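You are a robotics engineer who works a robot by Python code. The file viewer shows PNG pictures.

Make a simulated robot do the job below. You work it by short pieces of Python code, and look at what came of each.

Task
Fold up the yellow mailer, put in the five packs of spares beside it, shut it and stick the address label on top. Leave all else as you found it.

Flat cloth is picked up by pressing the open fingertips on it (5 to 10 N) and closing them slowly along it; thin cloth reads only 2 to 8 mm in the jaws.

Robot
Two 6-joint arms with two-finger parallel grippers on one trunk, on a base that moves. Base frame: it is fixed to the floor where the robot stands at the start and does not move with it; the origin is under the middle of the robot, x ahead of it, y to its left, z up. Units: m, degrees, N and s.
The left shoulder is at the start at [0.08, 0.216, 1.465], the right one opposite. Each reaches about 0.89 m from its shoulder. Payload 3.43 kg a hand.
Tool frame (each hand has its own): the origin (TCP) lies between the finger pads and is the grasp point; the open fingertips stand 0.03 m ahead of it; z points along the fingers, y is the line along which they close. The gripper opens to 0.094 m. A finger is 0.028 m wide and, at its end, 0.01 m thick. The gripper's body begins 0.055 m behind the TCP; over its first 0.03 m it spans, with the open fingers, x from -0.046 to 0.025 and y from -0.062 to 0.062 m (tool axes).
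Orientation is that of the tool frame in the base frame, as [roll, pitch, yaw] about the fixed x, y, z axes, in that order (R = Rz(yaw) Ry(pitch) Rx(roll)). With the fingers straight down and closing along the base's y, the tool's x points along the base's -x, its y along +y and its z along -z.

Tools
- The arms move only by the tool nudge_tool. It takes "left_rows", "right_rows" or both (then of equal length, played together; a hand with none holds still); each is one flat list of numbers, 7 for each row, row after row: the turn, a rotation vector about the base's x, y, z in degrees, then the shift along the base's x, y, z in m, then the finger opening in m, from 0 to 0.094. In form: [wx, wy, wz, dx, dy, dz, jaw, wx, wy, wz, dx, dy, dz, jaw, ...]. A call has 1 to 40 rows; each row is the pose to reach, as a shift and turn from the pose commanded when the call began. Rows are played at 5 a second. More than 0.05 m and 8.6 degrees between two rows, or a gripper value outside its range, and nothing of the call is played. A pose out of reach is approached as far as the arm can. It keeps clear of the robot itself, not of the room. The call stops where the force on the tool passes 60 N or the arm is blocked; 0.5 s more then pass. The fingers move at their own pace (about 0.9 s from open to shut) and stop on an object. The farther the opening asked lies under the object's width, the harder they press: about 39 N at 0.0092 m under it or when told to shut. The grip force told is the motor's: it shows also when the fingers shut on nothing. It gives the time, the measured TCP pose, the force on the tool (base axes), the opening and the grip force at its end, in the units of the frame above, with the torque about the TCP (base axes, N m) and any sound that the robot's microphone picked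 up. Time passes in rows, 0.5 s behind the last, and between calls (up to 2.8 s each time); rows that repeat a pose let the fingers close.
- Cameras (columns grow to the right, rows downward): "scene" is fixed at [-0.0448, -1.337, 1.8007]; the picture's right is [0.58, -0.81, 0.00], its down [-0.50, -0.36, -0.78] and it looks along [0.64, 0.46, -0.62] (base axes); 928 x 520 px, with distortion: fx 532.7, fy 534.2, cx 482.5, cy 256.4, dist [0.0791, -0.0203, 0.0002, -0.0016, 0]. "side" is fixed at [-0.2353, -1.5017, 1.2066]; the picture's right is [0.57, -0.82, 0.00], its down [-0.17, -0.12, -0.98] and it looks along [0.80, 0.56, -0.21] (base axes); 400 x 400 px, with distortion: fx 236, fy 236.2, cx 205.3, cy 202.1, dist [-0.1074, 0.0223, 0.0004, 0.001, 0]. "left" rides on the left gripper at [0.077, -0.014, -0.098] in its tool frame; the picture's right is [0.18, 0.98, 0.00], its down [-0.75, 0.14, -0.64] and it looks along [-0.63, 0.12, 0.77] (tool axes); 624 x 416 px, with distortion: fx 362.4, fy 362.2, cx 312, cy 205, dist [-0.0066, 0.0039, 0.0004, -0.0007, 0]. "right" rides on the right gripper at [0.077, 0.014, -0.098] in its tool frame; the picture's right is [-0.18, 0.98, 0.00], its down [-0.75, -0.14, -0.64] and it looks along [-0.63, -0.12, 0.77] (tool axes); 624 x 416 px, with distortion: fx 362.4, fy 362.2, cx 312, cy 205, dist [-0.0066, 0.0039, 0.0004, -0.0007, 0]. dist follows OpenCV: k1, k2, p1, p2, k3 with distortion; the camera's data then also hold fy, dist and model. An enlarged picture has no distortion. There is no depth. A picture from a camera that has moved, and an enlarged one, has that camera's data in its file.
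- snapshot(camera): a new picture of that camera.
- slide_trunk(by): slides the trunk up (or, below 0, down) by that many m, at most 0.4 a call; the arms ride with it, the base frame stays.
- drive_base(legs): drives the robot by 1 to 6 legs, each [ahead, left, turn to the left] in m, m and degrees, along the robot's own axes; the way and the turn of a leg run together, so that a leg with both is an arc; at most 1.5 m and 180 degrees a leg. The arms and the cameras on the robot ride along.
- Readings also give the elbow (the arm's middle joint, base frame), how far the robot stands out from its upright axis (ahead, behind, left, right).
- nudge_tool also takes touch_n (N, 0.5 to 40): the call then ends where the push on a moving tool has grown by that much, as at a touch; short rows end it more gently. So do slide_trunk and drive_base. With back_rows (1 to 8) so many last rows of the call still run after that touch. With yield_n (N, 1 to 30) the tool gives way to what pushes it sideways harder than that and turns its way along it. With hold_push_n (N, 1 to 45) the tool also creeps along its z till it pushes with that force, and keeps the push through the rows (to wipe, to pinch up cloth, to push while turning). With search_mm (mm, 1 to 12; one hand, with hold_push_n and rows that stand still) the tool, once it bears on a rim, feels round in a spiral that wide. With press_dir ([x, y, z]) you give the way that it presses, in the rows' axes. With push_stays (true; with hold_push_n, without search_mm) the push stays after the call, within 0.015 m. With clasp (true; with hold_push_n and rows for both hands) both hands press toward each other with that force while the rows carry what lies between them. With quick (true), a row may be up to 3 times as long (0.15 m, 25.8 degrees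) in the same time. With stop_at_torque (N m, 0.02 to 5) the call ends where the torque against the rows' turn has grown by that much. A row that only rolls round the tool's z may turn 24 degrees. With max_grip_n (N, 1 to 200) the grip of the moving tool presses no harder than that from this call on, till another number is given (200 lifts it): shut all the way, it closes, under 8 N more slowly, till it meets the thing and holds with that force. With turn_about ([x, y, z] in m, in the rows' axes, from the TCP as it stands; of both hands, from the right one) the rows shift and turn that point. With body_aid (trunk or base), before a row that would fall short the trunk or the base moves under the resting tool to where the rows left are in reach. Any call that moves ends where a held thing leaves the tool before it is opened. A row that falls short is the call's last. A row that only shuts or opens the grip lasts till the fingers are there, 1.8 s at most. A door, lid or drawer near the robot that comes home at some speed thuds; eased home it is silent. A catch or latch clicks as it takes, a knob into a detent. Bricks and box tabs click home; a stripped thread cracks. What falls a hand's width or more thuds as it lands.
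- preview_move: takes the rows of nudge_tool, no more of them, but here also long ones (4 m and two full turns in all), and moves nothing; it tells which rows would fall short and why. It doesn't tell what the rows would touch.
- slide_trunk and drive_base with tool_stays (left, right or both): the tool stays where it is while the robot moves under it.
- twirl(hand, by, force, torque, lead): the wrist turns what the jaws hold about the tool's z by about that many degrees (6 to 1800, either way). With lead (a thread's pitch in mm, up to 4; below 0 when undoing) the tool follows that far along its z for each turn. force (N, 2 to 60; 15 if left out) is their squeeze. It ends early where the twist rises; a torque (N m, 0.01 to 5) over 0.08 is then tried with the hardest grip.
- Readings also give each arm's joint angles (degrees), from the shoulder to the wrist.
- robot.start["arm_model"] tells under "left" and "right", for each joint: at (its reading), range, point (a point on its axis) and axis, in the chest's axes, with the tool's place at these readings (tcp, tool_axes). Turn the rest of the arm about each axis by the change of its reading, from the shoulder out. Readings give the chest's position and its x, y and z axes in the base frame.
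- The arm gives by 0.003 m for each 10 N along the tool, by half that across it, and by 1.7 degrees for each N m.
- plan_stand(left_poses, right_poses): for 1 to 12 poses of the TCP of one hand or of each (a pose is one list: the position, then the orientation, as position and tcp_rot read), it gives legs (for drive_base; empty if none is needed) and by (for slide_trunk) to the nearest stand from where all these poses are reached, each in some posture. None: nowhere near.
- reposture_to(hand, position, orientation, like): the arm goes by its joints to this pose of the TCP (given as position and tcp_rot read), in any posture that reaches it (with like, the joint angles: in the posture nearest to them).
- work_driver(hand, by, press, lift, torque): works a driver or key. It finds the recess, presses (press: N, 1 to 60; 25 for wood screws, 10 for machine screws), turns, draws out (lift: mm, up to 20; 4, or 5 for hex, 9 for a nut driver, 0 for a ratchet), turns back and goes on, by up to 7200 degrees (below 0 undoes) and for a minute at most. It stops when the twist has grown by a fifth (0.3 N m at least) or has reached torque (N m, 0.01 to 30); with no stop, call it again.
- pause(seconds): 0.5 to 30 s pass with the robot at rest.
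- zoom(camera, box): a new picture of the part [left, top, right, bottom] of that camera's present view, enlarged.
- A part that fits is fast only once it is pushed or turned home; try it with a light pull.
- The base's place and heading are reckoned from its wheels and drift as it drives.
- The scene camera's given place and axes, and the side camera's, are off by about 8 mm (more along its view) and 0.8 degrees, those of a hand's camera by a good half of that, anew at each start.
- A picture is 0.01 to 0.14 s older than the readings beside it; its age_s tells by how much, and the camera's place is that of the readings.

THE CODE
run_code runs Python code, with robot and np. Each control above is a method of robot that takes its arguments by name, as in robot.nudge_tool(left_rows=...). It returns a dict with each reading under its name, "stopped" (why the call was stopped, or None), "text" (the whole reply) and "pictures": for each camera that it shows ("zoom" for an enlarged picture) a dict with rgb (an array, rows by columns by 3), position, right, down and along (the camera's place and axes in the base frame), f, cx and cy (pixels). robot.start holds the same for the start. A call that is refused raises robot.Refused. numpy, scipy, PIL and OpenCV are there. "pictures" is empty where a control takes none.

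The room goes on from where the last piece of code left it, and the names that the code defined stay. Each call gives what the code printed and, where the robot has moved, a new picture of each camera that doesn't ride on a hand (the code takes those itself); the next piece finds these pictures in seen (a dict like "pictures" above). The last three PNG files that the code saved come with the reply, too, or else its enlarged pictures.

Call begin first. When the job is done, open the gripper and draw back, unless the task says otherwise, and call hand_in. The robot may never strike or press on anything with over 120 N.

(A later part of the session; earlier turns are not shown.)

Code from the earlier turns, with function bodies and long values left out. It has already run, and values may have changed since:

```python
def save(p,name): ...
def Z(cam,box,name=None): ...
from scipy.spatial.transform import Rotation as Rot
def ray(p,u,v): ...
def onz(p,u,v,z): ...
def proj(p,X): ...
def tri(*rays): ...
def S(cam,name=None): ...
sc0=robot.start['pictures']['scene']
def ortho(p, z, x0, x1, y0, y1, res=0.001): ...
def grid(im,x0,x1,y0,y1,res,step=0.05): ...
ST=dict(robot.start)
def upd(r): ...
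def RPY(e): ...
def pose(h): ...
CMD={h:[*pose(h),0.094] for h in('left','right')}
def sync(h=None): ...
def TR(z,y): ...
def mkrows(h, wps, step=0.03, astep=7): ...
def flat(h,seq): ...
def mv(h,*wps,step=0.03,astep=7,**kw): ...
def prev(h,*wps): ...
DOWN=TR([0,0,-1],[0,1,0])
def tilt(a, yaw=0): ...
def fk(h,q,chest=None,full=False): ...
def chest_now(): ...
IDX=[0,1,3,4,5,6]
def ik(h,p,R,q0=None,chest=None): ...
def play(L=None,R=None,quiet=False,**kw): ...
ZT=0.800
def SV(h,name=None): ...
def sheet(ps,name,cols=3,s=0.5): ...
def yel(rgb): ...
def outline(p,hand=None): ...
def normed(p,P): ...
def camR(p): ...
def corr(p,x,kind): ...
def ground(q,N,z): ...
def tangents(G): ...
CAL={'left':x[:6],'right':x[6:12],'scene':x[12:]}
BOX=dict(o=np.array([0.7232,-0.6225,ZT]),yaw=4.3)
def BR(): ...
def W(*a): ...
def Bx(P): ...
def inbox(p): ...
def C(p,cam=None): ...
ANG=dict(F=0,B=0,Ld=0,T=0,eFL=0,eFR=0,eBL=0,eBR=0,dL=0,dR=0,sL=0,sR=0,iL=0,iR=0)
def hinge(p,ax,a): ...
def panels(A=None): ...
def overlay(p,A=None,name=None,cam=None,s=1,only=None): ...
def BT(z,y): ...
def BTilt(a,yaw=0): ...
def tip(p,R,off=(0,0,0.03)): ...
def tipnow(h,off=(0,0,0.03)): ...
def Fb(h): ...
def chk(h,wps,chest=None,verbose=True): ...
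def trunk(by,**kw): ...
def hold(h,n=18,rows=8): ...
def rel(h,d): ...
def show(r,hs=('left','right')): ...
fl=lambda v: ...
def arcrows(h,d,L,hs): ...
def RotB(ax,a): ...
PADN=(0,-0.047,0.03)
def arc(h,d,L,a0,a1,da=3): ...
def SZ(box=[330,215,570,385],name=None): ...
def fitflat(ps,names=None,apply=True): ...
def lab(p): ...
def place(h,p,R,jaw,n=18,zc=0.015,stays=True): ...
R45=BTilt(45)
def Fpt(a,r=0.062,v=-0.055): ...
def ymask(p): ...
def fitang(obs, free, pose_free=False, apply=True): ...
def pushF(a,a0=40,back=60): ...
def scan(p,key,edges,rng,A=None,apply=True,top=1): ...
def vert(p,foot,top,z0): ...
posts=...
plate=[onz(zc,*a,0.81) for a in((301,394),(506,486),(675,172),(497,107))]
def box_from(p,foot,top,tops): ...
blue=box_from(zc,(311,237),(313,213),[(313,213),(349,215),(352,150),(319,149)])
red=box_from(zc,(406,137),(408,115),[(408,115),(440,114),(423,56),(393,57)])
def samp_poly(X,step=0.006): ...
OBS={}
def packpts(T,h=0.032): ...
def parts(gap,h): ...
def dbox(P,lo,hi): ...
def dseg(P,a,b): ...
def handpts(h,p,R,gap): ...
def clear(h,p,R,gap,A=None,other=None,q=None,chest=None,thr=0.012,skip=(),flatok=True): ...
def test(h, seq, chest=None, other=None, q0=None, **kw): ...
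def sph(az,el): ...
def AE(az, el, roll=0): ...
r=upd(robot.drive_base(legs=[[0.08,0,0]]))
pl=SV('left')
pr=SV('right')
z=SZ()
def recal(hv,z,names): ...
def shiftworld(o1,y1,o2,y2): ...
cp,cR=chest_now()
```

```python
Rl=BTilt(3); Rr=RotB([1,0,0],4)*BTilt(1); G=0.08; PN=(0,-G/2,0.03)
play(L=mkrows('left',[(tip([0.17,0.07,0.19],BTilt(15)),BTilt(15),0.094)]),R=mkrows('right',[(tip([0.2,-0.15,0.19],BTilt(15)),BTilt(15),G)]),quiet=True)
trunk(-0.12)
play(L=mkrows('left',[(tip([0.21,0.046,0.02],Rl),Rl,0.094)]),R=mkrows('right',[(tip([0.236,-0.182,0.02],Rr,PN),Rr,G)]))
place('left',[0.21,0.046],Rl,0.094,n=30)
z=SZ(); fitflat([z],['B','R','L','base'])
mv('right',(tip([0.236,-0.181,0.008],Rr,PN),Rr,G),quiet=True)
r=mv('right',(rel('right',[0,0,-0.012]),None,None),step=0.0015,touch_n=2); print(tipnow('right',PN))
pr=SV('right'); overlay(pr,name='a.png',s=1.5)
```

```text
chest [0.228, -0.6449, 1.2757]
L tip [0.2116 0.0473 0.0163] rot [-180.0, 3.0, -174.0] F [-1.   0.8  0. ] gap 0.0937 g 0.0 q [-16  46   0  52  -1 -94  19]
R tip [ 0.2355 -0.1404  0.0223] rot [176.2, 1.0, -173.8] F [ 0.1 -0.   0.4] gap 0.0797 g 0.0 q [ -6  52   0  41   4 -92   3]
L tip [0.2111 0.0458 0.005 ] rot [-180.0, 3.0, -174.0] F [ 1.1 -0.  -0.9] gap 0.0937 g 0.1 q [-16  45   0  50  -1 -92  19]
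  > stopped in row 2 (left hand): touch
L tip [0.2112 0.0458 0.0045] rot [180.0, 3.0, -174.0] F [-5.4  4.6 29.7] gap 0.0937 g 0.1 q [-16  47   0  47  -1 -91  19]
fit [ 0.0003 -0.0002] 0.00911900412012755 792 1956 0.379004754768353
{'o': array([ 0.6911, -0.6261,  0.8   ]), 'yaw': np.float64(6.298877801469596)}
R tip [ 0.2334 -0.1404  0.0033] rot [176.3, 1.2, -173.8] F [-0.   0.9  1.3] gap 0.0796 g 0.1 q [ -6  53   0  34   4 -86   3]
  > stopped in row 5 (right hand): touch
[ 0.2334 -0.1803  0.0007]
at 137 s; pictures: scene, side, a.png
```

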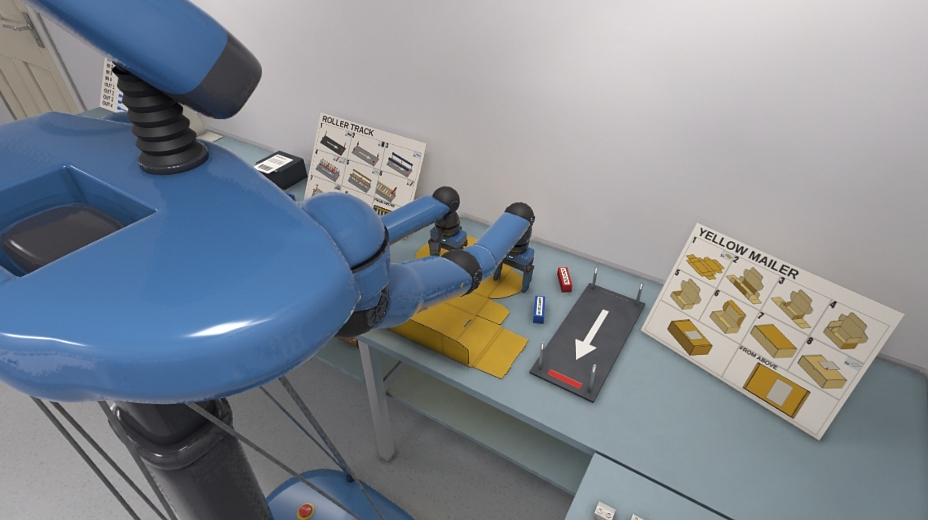

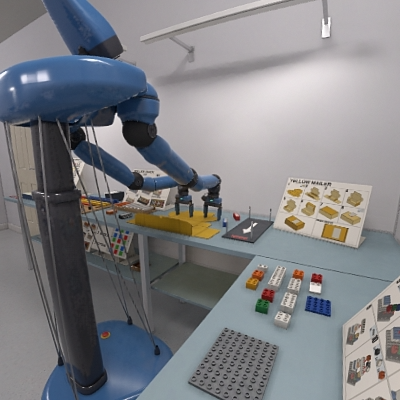

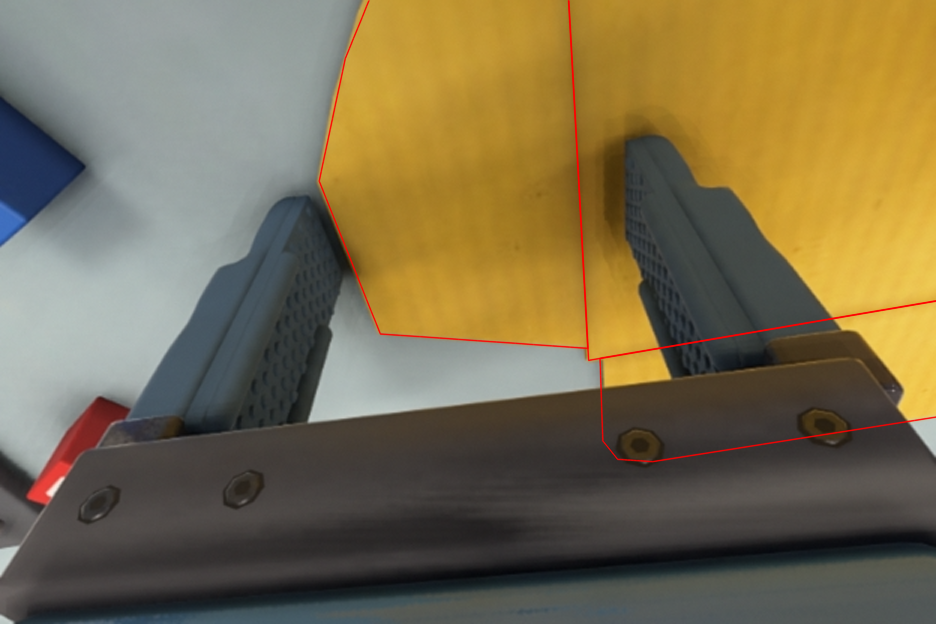

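```python
U=BR().apply([1,0,0]); V=BR().apply([0,1,0])
r=mv('right',(rel('right',[0,0,0.0002]),None,None),(rel('right',[0,0.008,0.0002]),None,None),step=0.001,touch_n=3); print(tipnow('right',PN))
r=mv('right',(None,None,None,5),hold_push_n=6,press_dir=fl(V)); print(tipnow('right',PN))
r=mv('right',*arc('right',[0,1,0],0.066,0,54,4),hold_push_n=5.5,press_dir=fl(V)); print(tipnow('right',PN))
pr=SV('right'); overlay(pr,dict(dR=54),name='a.png',s=1.5)
z=SZ([440,210,600,330],'b.png')
```

```text
R tip [ 0.2346 -0.1357  0.0038] rot [176.3, 1.2, -173.7] F [ 0.6 -0.4  0.6] gap 0.0798 g 0.4 q [ -6  53   0  34   4 -86   3]
  > stopped in row 7 (right hand): touch
[ 0.2347 -0.1756  0.0012]
R tip [ 0.2346 -0.1354  0.0038] rot [176.7, 1.3, -173.8] F [ 1.6 -5.9 -0.7] gap 0.0804 g 2.4 q [ -6  53   0  34   3 -86   3]
[ 0.2346 -0.1753  0.0015]
R tip [ 0.2339 -0.0906  0.0569] rot [176.1, 1.1, -173.8] F [-0.7  0.3 -0.2] gap 0.0794 g 0.1 q [-10  53   0  44   4 -96   8]
[ 0.2339 -0.1305  0.0542]
at 143 s; pictures: scene, side, a.png, b.png
```

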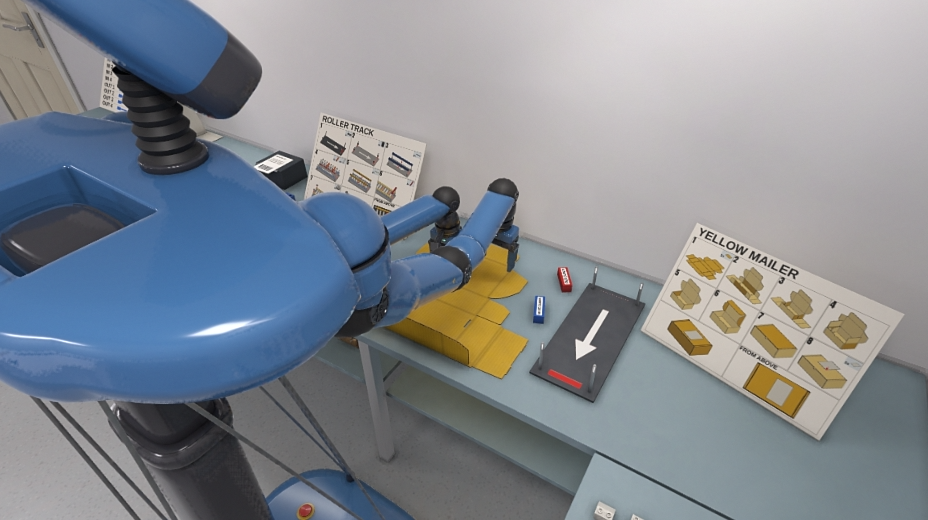

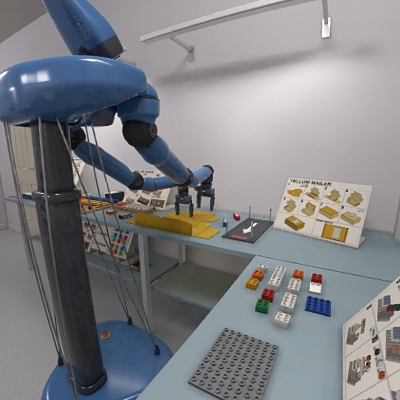

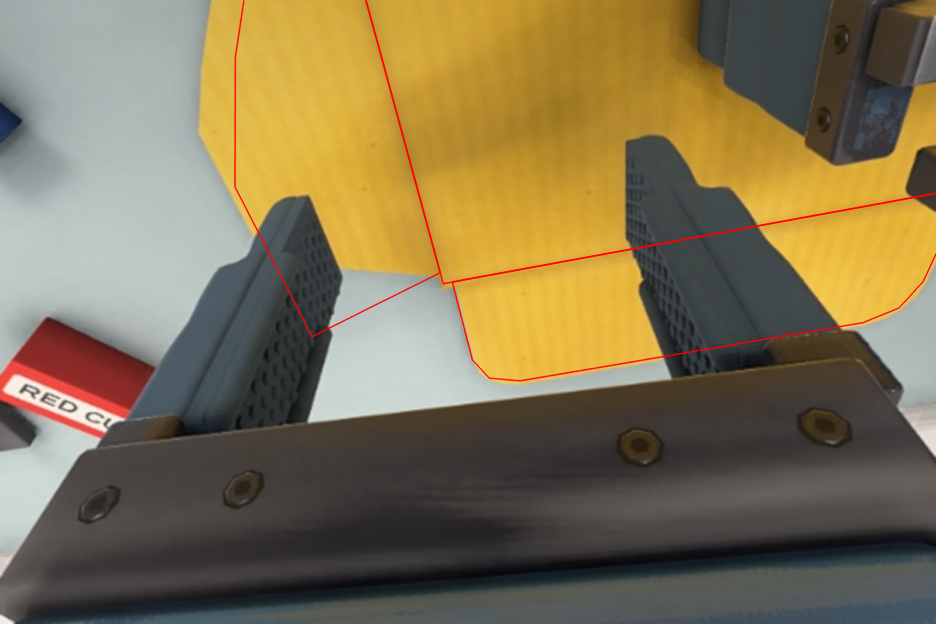

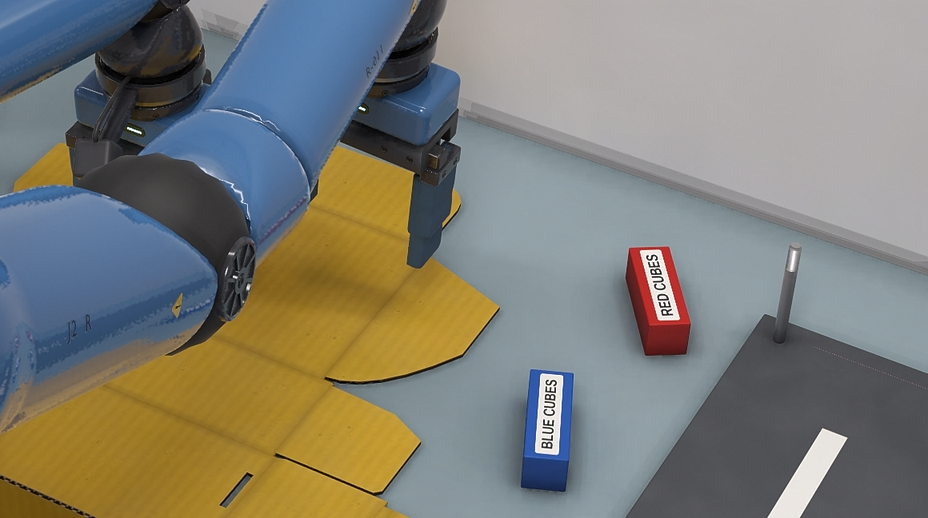

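```python
Rr=RotB([1,0,0],3.2)*BTilt(0); G=0.088; PN=(0,-G/2,0.03)
mv('right',(tip([0.236,-0.182,0.03],Rr,PN),Rr,G),(tip([0.236,-0.181,0.007],Rr,PN),Rr,G),quiet=True)
r=mv('right',(rel('right',[0,0,-0.012]),None,None),step=0.0015,touch_n=2); print(tipnow('right',PN))
r=mv('right',(rel('right',[0,0,-0.001]),None,None),(None,None,None,2)); print(tipnow('right',PN))
for i in range(8):
    r=mv('right',(rel('right',[0,0.0015,0]),None,None),(None,None,None,2),quiet=True); print(tipnow('right',PN),Fb('right').round(1),r['right_gripper_force'])
    if r['right_gripper_force']>1.8: break
ims=[];a=0
for b in(4,8,12,17,22,28,35,42,50):
    r=mv('right',*arc('right',[0,1,0],0.065,a,b,3),(None,None,None,2),quiet=True); a=b
    print(b,tipnow('right',PN),Fb('right').round(1),r['right_gripper_force'])
    ims.append(Z('right',[120,70,360,230]))
    if r['right_gripper_force']<0.4 and abs(Fb('right')[1])<1: break
sheet(ims,'a.png',3,0.6)
```

```text
R tip [ 0.2376 -0.1387  0.0022] rot [176.9, 0.0, -173.7] F [-1.1  0.4  1.5] gap 0.0876 g 0.0 q [ -6  57   0  26   3 -83   3]
  > stopped in row 7 (right hand): touch
[ 0.2376 -0.1826 -0.0001]
R tip [ 0.2376 -0.1386  0.0021] rot [177.0, 0.1, -173.7] F [1.6 0.2 2.3] gap 0.0877 g 0.1 q [ -6  57   0  26   3 -83   3]
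[ 0.2376 -0.1826 -0.0002]
[ 0.2376 -0.1825 -0.0003] [ 0.9 -0.4  2.5] 0.0
[ 0.2376 -0.18    0.0009] [ 1.4 -1.9  2.7] 1.6
[ 0.2367 -0.1776  0.0001] [ 0.3 -1.6  2.2] 0.7
[ 0.2353 -0.1762  0.0014] [-0.5 -1.7  1.9] 1.8
[ 0.2369 -0.1753 -0.0007] [ 0.3 -3.4  3.5] 1.3
[ 0.2368 -0.1751 -0.0009] [-2.5 -6.3  3.9] 2.7
4 [ 0.2361 -0.1753  0.003 ] [ 1.8 -4.7 -0.3] 2.6
8 [ 0.2364 -0.1746  0.0088] [ 0.2 -7.2  0. ] 3.6
12 [ 0.2359 -0.1744  0.0117] [ 2.  -6.4 -0.4] 2.6
17 [ 0.2364 -0.1735  0.0181] [ 0.7 -6.  -0.1] 3.6
22 [ 0.2359 -0.1714  0.0247] [ 1.1 -8.   0.9] 3.9
28 [ 0.2355 -0.164   0.0297] [-0.9 -0.1 -0.2] 0.0
at 157 s; pictures: scene, side, a.png
```

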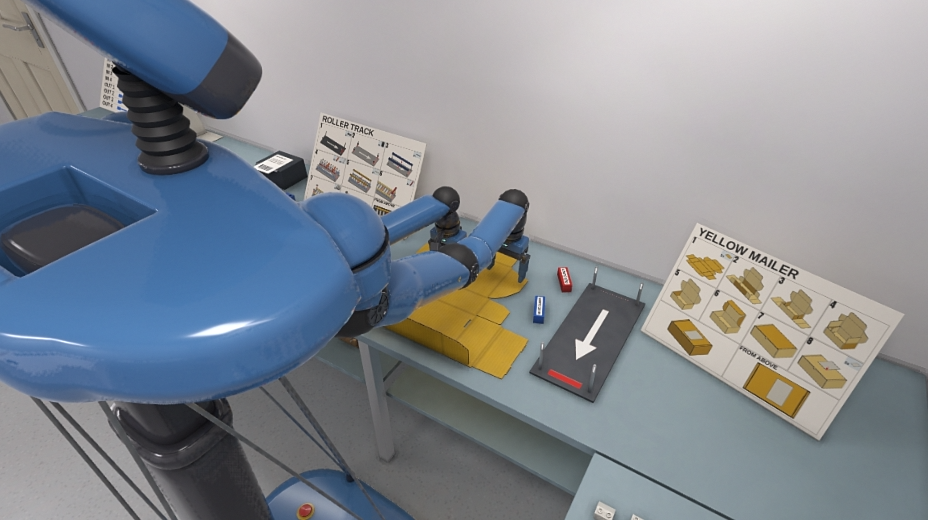

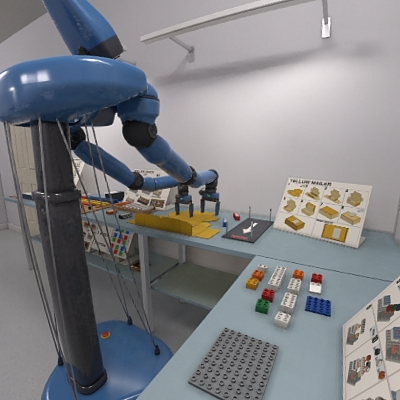

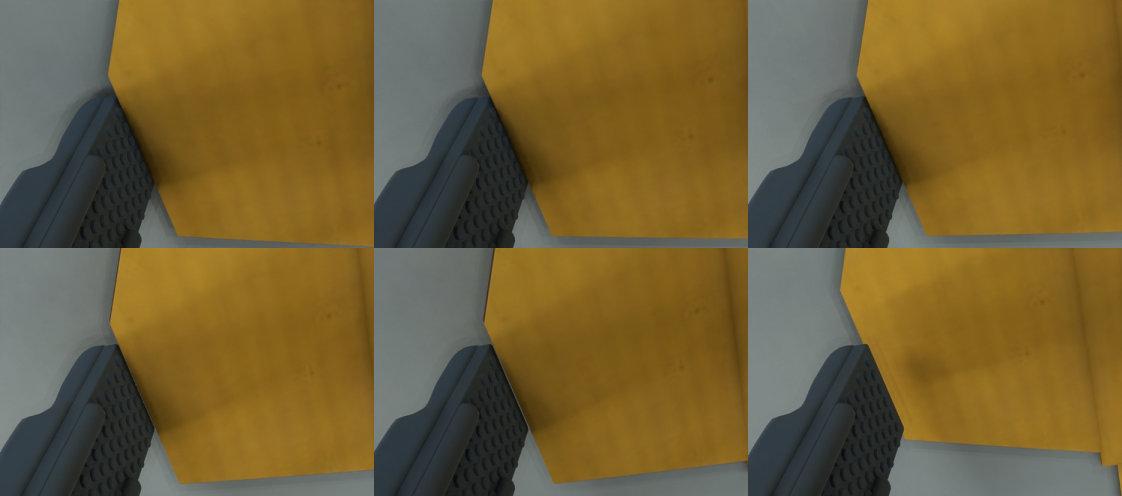

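```python
Rr=RotB([1,0,0],4.2)*BTilt(0); G=0.062; PN=(0,-G/2,0.03)
mv('right',(tip([0.236,-0.181,0.025],Rr,PN),Rr,G),quiet=True)
mv('left',(rel('left',[0,0,0.015]),None,None),quiet=True)
z=SZ(); fitflat([z],['B','R','L','base'])
place('left',[0.225,0.088],BTilt(3),0.0,n=30)
def edge_path(h,p0,R0,off,hp,ax,a0,a1,k=0.75,da=3):
    # p0,R0: commanded pose at angle 0; contact point 'off' turns about the hinge, tool turns by k of it
    c0=p0+R0.apply(off); H=W(hp); out=[]
    for a in np.linspace(a0,a1,int(np.ceil(abs(a1-a0)/da))+1)[1:]:
        Rk=RotB(ax,a*k)*R0; out.append((H+RotB(ax,a).apply(c0-H)-Rk.apply(off),Rk,None,1))
    return out
p0=tip([0.236,-0.176,0.0],Rr,PN)
test('right',[(w[0],w[1],G) for w in edge_path('right',p0,Rr,PN,[0,-0.110,0.003],[-1,0,0],0,48,0.75,12)],other=('left',*pose('left'),0.0),thr=0.025)
```

```text
fit [ 0.002  -0.0001] -0.07631802173815824 789 2025 0.5726802449816183
{'o': array([ 0.6931, -0.626 ,  0.8   ]), 'yaw': np.float64(6.222559779731437)}
L tip [0.2273 0.087  0.0039] rot [-179.9, 2.9, -173.4] F [ 2.9 -1.1  4.1] gap 0.0001 g 26.7 q [-12  47   0  46  -1 -90  15]
  > stopped in row 1 (left hand): touch
L tip [0.2274 0.087  0.0035] rot [-180.0, 3.1, -173.6] F [-3.   1.6 29.2] gap 0.0001 g 27.2 q [-12  48   0  44  -1 -90  15]
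[ 0.236 -0.144  0.011] q [ -8  58  25  -5 -84   6]  []
[ 0.236 -0.141  0.02 ] q [-12  63  17 -14 -82  11]  []
[ 0.236 -0.137  0.027] q [-15  64  12 -22 -82  16] FAIL 0.006 []
[ 0.236 -0.13   0.034] q [-18  64  12 -30 -84  20] FAIL 0.014 ['OTHER/wrist 9']
at 162 s; pictures: scene, side, 192_zoom.png
```

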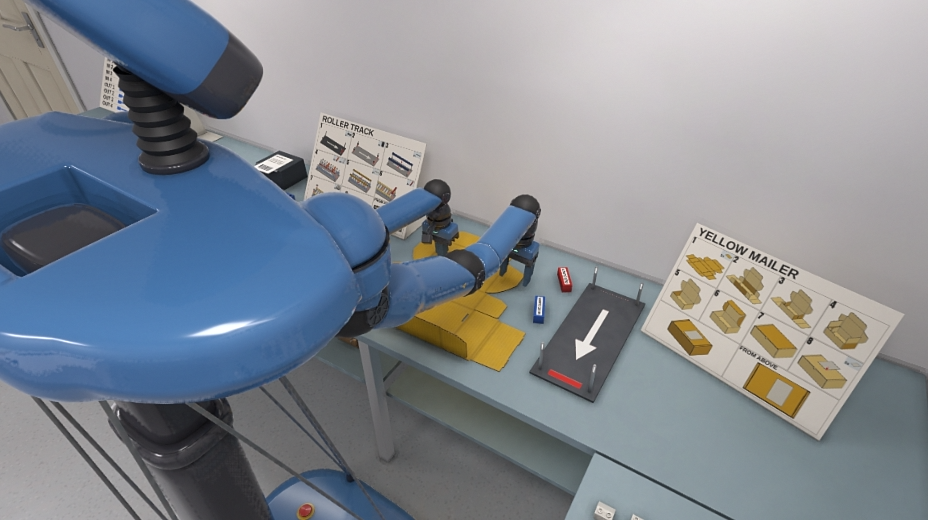

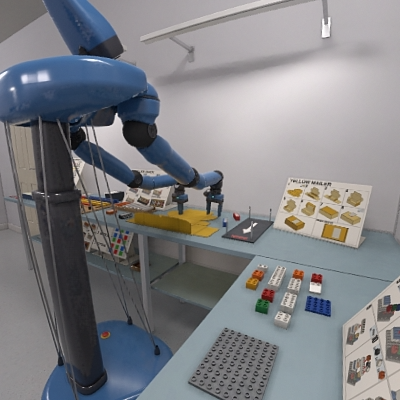

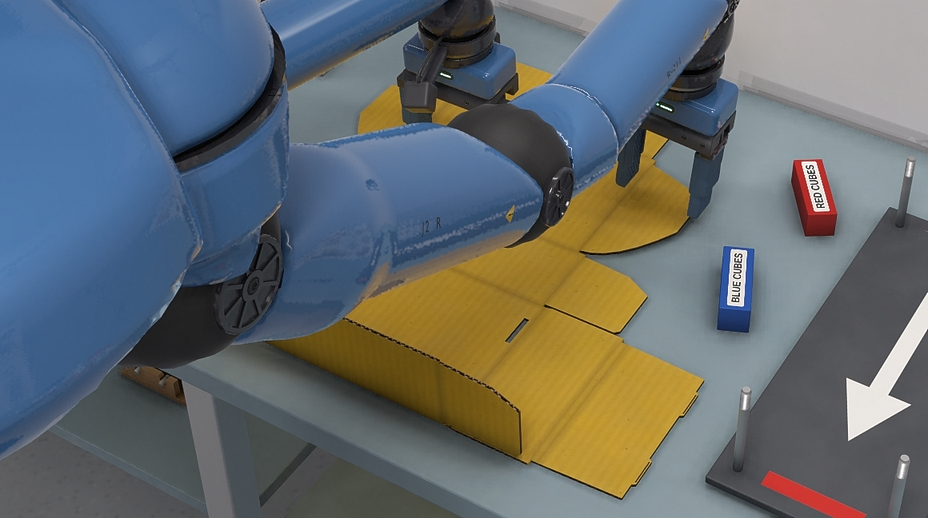

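```python
def release(h,up=0.025):
    r=mv(h,(rel(h,[0,0,up]),None,None),(None,None,None,1),step=0.008,quiet=True); sync(h); return r
def place(h,p,R,jaw,n=18,zc=0.015,stays=True):
    sync(h); t=tipnow(h); assert t[2]>0.008
    mv(h,(tip([p[0],p[1],max(zc,t[2])],R),R,jaw),(tip([p[0],p[1],0.012],R),R,jaw),(None,None,None,1),quiet=True)
    r=mv(h,(rel(h,[0,0,-0.016]),None,None),step=0.002,touch_n=3,quiet=True)
    if stays: return hold(h,n)
release('left'); show(ST)
BOX['o']=W(0,0.015,0)
z=SZ(); fitflat([z],['B','R','L','base']); overlay(z,name='a.png')
pr=SV('right'); overlay(pr,name='b.png',s=1.5)
```

```text
L tip [0.2263 0.0855 0.0109] rot [180.0, 2.9, -173.6] F [ 0.5  1.  -0.3] gap 0.0001 g 27.1 q [-12  47   0  48  -1 -92  15]
R tip [ 0.2361 -0.1487  0.0259] rot [175.7, -0.4, -173.7] F [-0.9  0.1 -0.1] gap 0.0624 g 0.1 q [ -4  53   0  38   4 -92   2]
fit [0.0121 0.001 ] 0.609679827697276 825 2276 0.6105839262517746
{'o': array([ 0.7034, -0.6088,  0.8   ]), 'yaw': np.float64(6.832239607428713)}
at 164 s; pictures: scene, side, a.png, b.png
```

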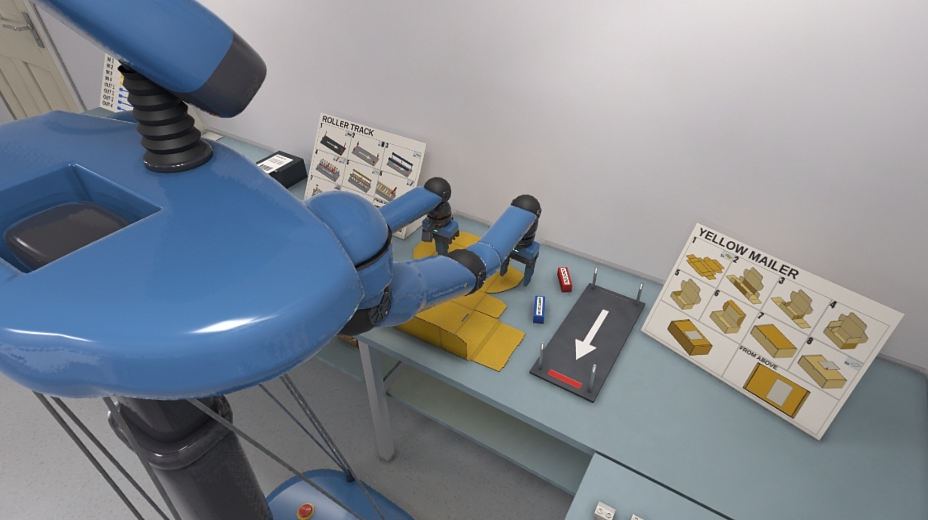

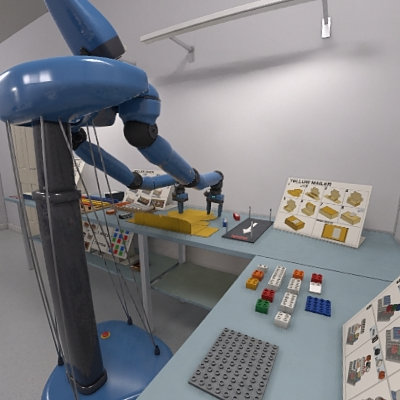

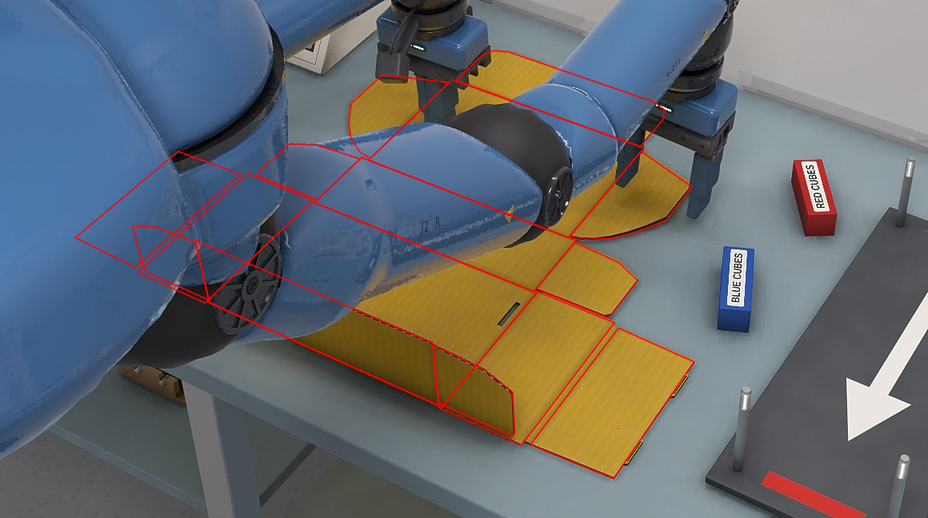

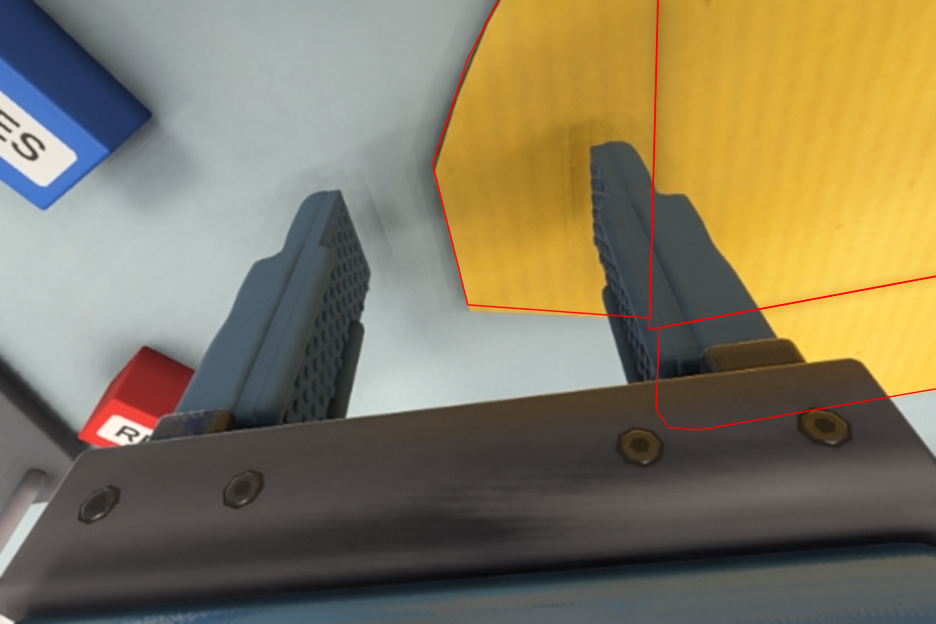

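```python
def release(h,up=0.036):
    r=mv(h,(rel(h,[0,0,up]),None,None),(None,None,None,1),step=0.009,quiet=True); sync(h); return r
sync()
mv('right',(rel('right',[0,-0.02,0.04]),None,None),quiet=True)
mv('left',(rel('left',[0,0,0.015]),None,None),quiet=True)
place('left',[0.11,0.01],BTilt(0),0.094,stays=False)
r=mv('left',(None,None,None,6),(rel('left',[-0.048,-0.022,0]),None,None,14),(None,None,None,2),hold_push_n=22)
release('left'); show(ST)
BOX['o']=W(-0.035,-0.016,0)
z=SZ(); fitflat([z],['B','R','L','base']); overlay(z,name='a.png')
```

```text
L tip [0.1109 0.0114 0.0029] rot [-179.8, 0.2, -173.3] F [ 1.1 -0.2  0.6] gap 0.0942 g 0.1 q [ -21   32    0   73    0 -105   24]
  > stopped in row 6 (left hand): touch
L tip [ 0.067  -0.0094  0.0022] rot [-179.9, 0.7, -173.6] F [ 7.7  3.  21.5] gap 0.0942 g 0.0 q [ -25   27    0   82    0 -108   28]
L tip [ 0.0634 -0.0101  0.0295] rot [-179.7, 0.3, -173.4] F [-0.   0.6 -0.6] gap 0.0942 g 0.1 q [ -25   28    0   86    0 -113   28]
R tip [ 0.2174 -0.1877  0.0696] rot [175.7, -0.4, -173.7] F [ 0.1 -0.4  0. ] gap 0.0624 g 0.0 q [  -3   52    0   49    4 -101    1]
fit [-0.009  -0.0028] 0.4203607729523289 843 2255 0.6026455384708589
{'o': array([ 0.6619, -0.6327,  0.8   ]), 'yaw': np.float64(7.2526003803810415)}
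at 176 s; pictures: scene, side, a.png
```

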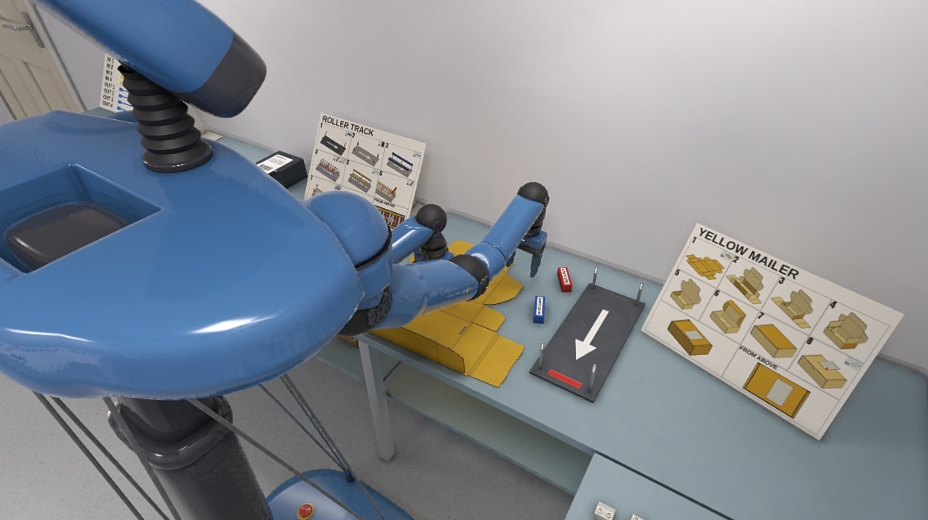

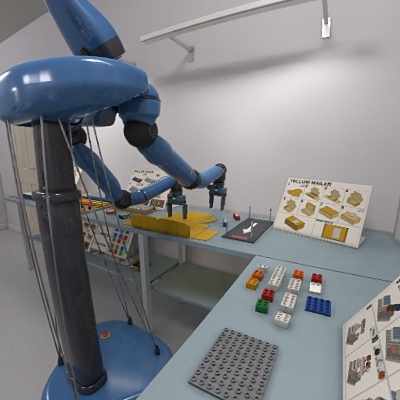

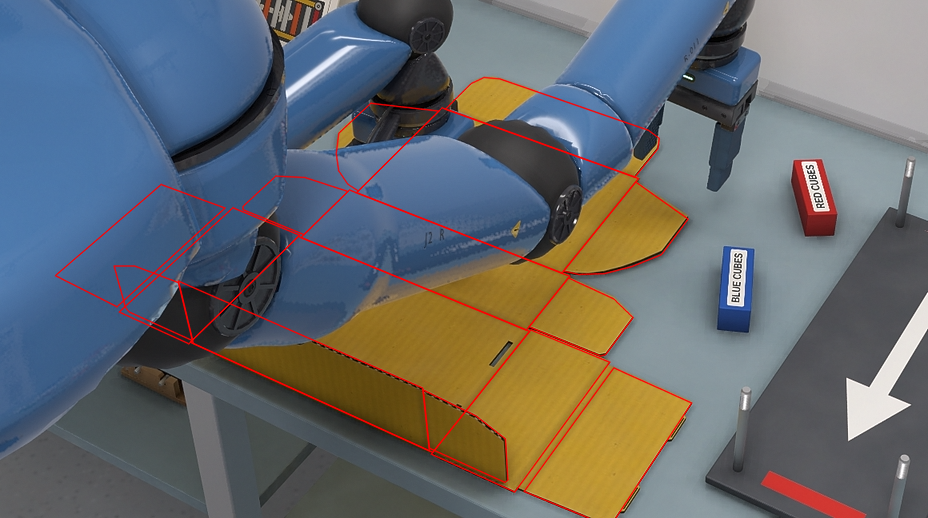

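```python
place('left',[0.238,0.092],BTilt(0),0.0,n=28)
z=SZ(); fitflat([z],['B','R','L','base'])
U=BR().apply([1,0,0]); V=BR().apply([0,1,0])
Rr=RotB([1,0,0],4.2)*BTilt(0); G=0.062; PN=(0,-G/2,0.03)
p0=tip([0.236,-0.176,0.0],Rr,PN)
test('right',[(w[0],w[1],G) for w in edge_path('right',p0,Rr,PN,[0,-0.110,0.003],[-1,0,0],0,48,0.7,12)],other=('left',*pose('left'),0.0),thr=0.025)
def to_edge(h,P,R,G,off,d,gthr=1.6):
    d=np.array(d,float); P=np.array(P,float)
    sync(h); mv(h,(tip(P-d*0.005+[0,0,0.022],R,off),R,G),(tip(P-d*0.005+[0,0,0.008],R,off),R,G),(None,None,None,1),quiet=True)
    r=mv(h,(rel(h,[0,0,-0.012]),None,None),step=0.0015,touch_n=2,quiet=True); print('table',tipnow(h,off))
    r=mv(h,(rel(h,[0,0,-0.001]),None,None),quiet=True)
    for i in range(10):
        r=mv(h,(rel(h,d*0.0015),None,None),(None,None,None,2),quiet=True); f=-Fb(h)@d; print(tipnow(h,off),Fb(h).round(1),r[h+'_gripper_force'])
        if f>4.5 and r[h+'_gripper_force']>gthr: break
to_edge('right',[0.236,-0.176,0],Rr,G,PN,[0,1,0])
```

```text
L tip [0.2376 0.0901 0.0039] rot [179.8, -0.1, -172.9] F [0.9 1.1 0.6] gap 0.0001 g 30.4 q [-12  44   0  52   0 -96  16]
  > stopped in row 6 (left hand): touch
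L tip [0.2375 0.0902 0.0036] rot [179.7, 0.2, -172.8] F [-3.2  2.8 27.1] gap 0.0001 g 30.3 q [-12  45   0  50   0 -95  16]
fit [ 0. -0.] -0.04054032366461452 936 2470 0.5668463975366602
{'o': array([ 0.6619, -0.6327,  0.8   ]), 'yaw': np.float64(7.212060056716427)}
[ 0.236 -0.144  0.012] q [ -8  47  48  -4 -95   4]  []
[ 0.236 -0.141  0.02 ] q [-12  48  47 -13 -96   7]  []
[ 0.236 -0.136  0.028] q [-15  50  43 -21 -97  10]  []
[ 0.236 -0.129  0.035] q [-19  53  34 -28 -95  14]  ['OTHER/fore 14']
R tip [ 0.2394 -0.1496  0.0034] rot [175.7, 0.2, -172.9] F [-0.5 -0.3 -0.3] gap 0.0624 g 0.1 q [ -5  47   0  47   4 -94   1]
  > stopped in row 5 (right hand): touch
table [ 0.2394 -0.1805  0.0011]
[ 0.2397 -0.1803  0.0005] [ 0.2 -0.2 -0.6] 0.1
[ 0.2384 -0.1789  0.0017] [ 0.1  0.2 -1. ] 0.0
[ 0.2382 -0.1775  0.0005] [-0.2 -2.2  0.6] 0.7
[ 0.239  -0.1752  0.0001] [ 1.2  0.1 -0.5] 0.0
[ 0.2393 -0.1751  0.0001] [-0.7 -2.7  1. ] 1.5
[ 0.2385 -0.1768  0.0001] [-0.1 -5.7  1.6] 2.2
at 189 s; pictures: scene, side, 212_zoom.png
```

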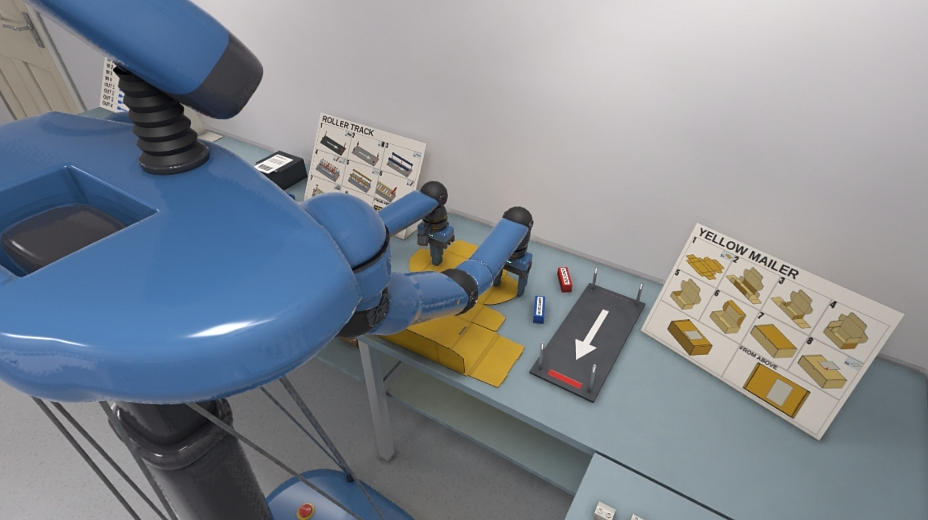

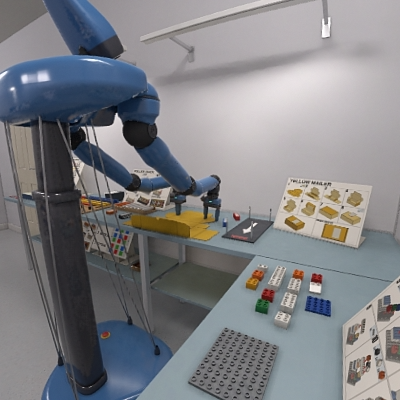

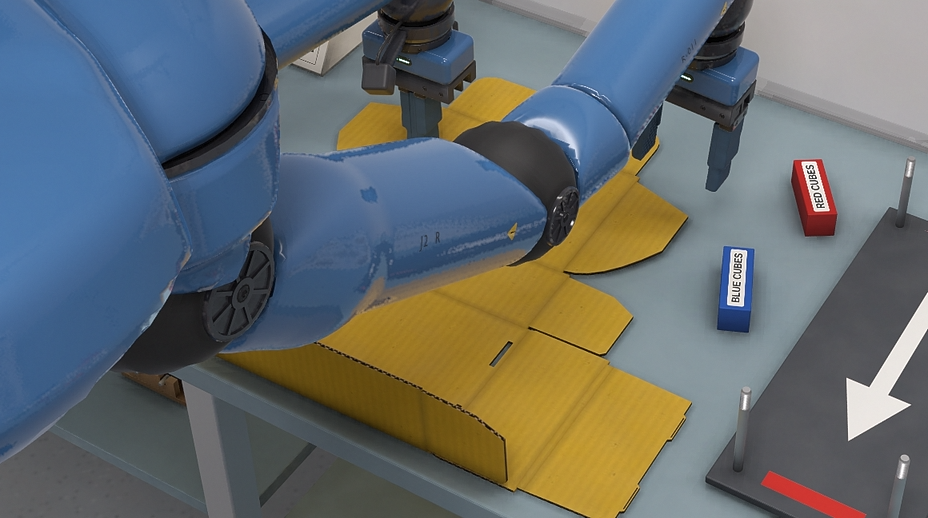

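```python
def edge_lift(h,off,hp,ax,d,steps,k=0.72,Fr=5.5,cam=None):
    p0,R0=CMD[h][0].copy(),CMD[h][1]; a=0; ims=[]; d=np.array(d,float)
    for b in steps:
        r=mv(h,*edge_path(h,p0,R0,off,hp,ax,a,b,k,3),(None,None,None,2),quiet=True); a=b
        rad=Rot.from_rotvec(np.array(ax,float)*np.radians(b)).apply(d); tan=Rot.from_rotvec(np.array(ax,float)*np.radians(b)).apply([0,0,1]); F=-Fb(h)
        print(b,tipnow(h,off),'Fr %.1f Ft %.1f'%(F@rad,F@tan),r[h+'_gripper_force'])
        if cam: ims.append(Z(h,cam))
        if r['bad'] or (np.linalg.norm(F)<1.3 and r[h+'_gripper_force']<0.4): print('lost'); break
        p0=p0+BR().apply(d)*np.clip((Fr-F@rad)/3000,-0.001,0.001)
    if cam: sheet(ims,'a.png',4,0.5)
    return a
edge_lift('right',PN,[0,-0.110,0.003],[-1,0,0],[0,1,0],(6,12,18,24,30,36,42,47),cam=[140,70,380,230])
```

```text
6 [ 0.2394 -0.1753  0.0076] Fr 4.3 Ft 0.3 2.3
12 [ 0.2393 -0.1732  0.0129] Fr 6.5 Ft 0.2 3.8
18 [ 0.2393 -0.1731  0.0203] Fr 5.7 Ft 1.0 2.9
24 [ 0.2385 -0.1697  0.0261] Fr 3.2 Ft 1.5 2.6
30 [ 0.2393 -0.1681  0.0303] Fr 6.3 Ft 2.3 3.5
36 [ 0.24   -0.1626  0.0382] Fr 3.3 Ft 1.5 2.1
42 [ 0.2388 -0.1604  0.0437] Fr 6.3 Ft 1.5 3.2
47 [ 0.2382 -0.1559  0.0475] Fr 5.6 Ft 2.0 2.8
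at 197 s; pictures: scene, side, a.png
```

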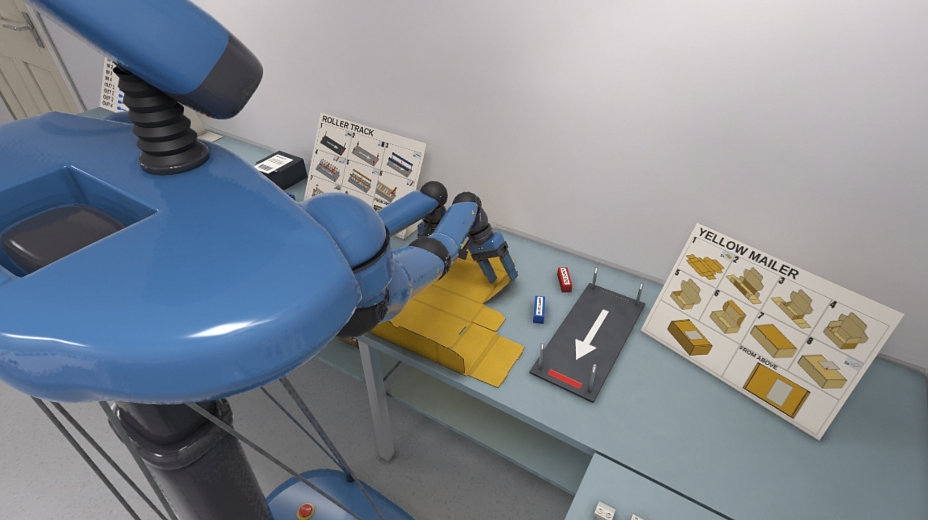

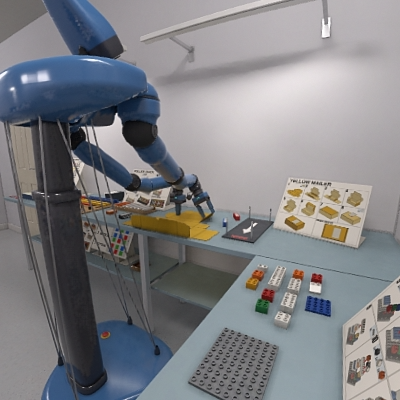

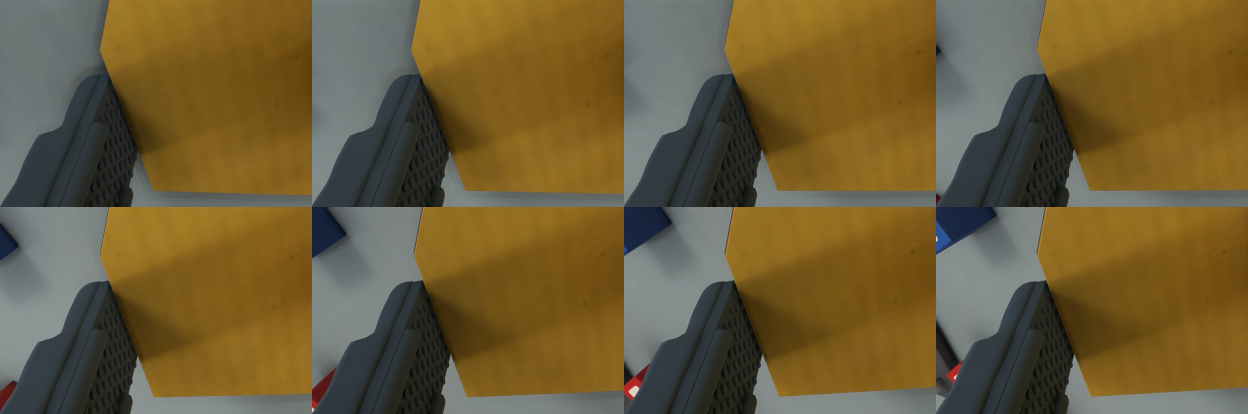

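```python
p0,R0=CMD['right'][0].copy(),CMD['right'][1]
r=mv('right',*edge_path('right',p0,R0,PN,[0,-0.110,0.003],[-1,0,0],0,6,0.2,2),(None,None,None,1))
mv('right',(rel('right',[0,-0.012,0.012]),None,None),quiet=True); sync('right')
mv('right',(tip([0.2,-0.2,0.08],BTilt(8)),BTilt(8),0),quiet=True)
z=SZ([440,220,600,340]); ANG['dR']=20
scan(z,'dR',[('dR',2,3),('dR',3,4),('dR',4,5)],np.arange(0,50,1.0)); overlay(z,name='a.png')
```

```text
R tip [ 0.2394 -0.1244  0.0362] rot [-149.0, 0.4, -172.9] F [ 1.  -4.4  2.7] gap 0.0633 g 2.9 q [-20  56   0  30 -30 -94  16]
dR 22.0 score 0.75 median 0.89
at 200 s; pictures: scene, side, a.png
```

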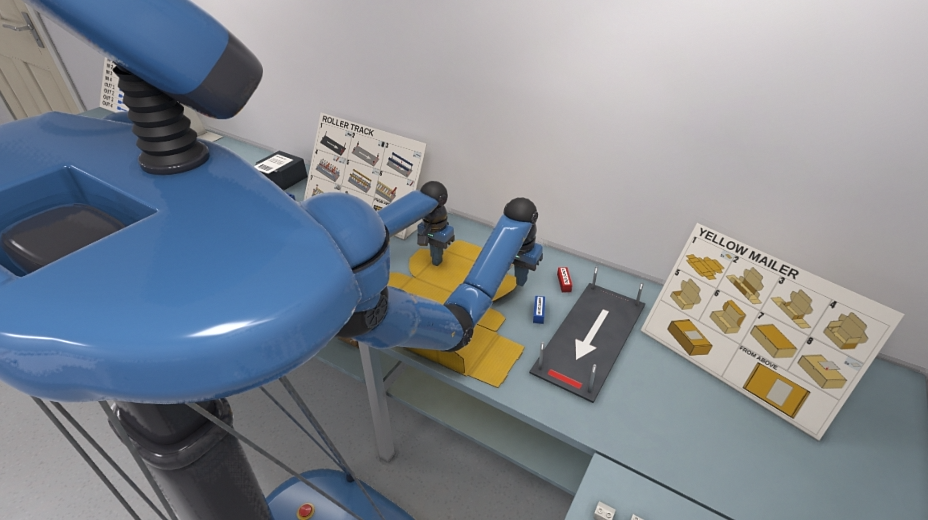

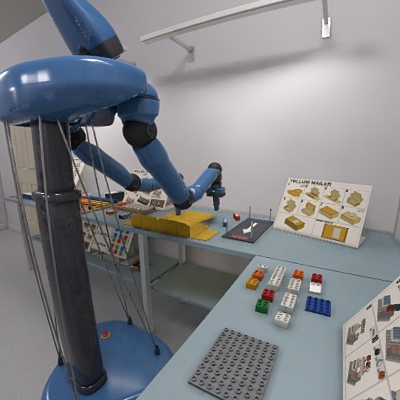

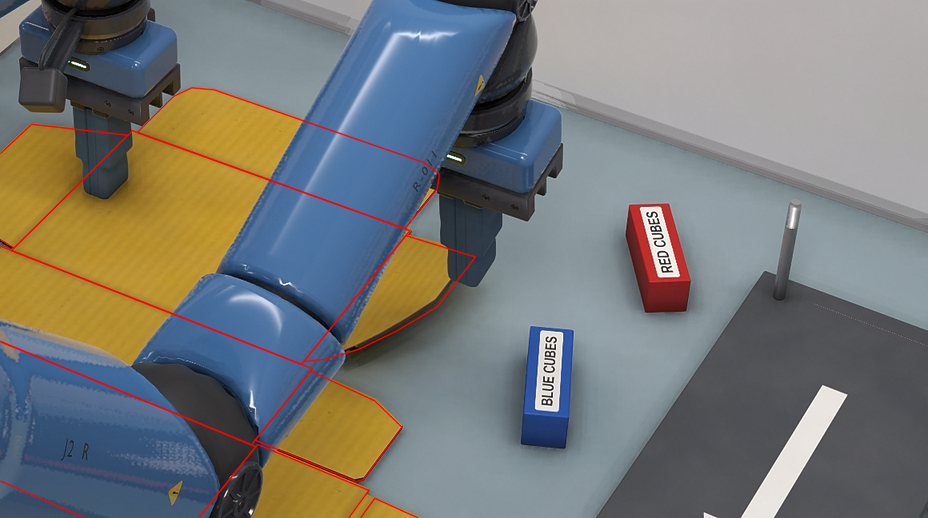

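```python
ANG['dR']=24
def SIDE(el,roll=0,az=0): # fingers toward +v, camera on the near side; roll about -v axis follows the lid
    return RotB([0,0,1],az)*RotB([0,-1,0],roll)*RotB([1,0,0],90-el)*BTilt(0)
LOW=(0,-0.047,0.03)
Rh=BTilt(17); hl=('left',tip([-0.022,-0.005,0.003],Rh),Rh,0.094)
test('left',[(tip([u,-0.005,z],Rh),Rh,0.094) for u,z in((0.05,0.03),(-0.022,0.02),(-0.022,0.003))])
def Bpt(a,r,v,n=0): 
    a=np.radians(a); return [0.076+r*np.cos(a)+n*np.sin(a),v,0.0015+r*np.sin(a)-n*np.cos(a)]
seq=[(tip([0.25,-0.19,0.05],SIDE(42),LOW),SIDE(42),0.094),(tip([0.25,-0.178,0.011],SIDE(42),LOW),SIDE(42),0.094),(tip([0.25,-0.152,0.011],SIDE(42),LOW),SIDE(42),0.094)]
for a,el,v in((12,32,-0.135),(22,22,-0.115),(35,15,-0.10),(50,15,-0.10),(66,15,-0.10)):
    R=SIDE(el,a*0.6); seq.append((tip(Bpt(a,0.17,v),R,LOW),R,0.094,dict(B=a*0.82,Ld=a*0.3)))
test('right',seq,other=hl,thr=0.015)
```

```text
[ 0.05  -0.005  0.03 ] q [ -35   13  106  -11 -106   34]  []
[-0.022 -0.005  0.02 ] q [ -42    5  115  -13 -108   41]  []
[-0.022 -0.005  0.003] q [ -42    4  113  -12 -105   41]  ['F/body 8']
[ 0.25  -0.159  0.085] q [ 10  59  23  46 -95 -15]  []
[ 0.25  -0.147  0.046] q [  9  61  12  46 -87 -21] FAIL 0.006 ['blue/fing 6', 'blue/car 12']
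[ 0.25  -0.121  0.046] q [  7  61  12  47 -86 -19] FAIL 0.003 ['blue/car 13', 'dR/fing 1']
[ 0.237 -0.11   0.076] q [  9  64   2  58 -87 -32] FAIL 0.010 ['dR/fing 2']
[ 0.224 -0.097  0.108] q [ 10  63   2  67 -92 -40] FAIL 0.019 ['Ld/fing 5', 'dR/fing -1']
[ 0.199 -0.088  0.141] q [ 10  63   2  74 -99 -48] FAIL 0.036 ['Ld/fing -5', 'dR/fing -5', 'dR/car 4']
[ 0.163 -0.088  0.171] q [  11   63    2   76 -105  -57] FAIL 0.072 ['Ld/fing -5', 'dR/fing -5', 'dR/car 4']
[ 0.116 -0.088  0.192] q [  12   62    2   78 -112  -67] FAIL 0.110 ['Ld/fing -5', 'dR/fing -5', 'dR/car 3']
at 200 s; pictures: none, as the robot has not moved
```

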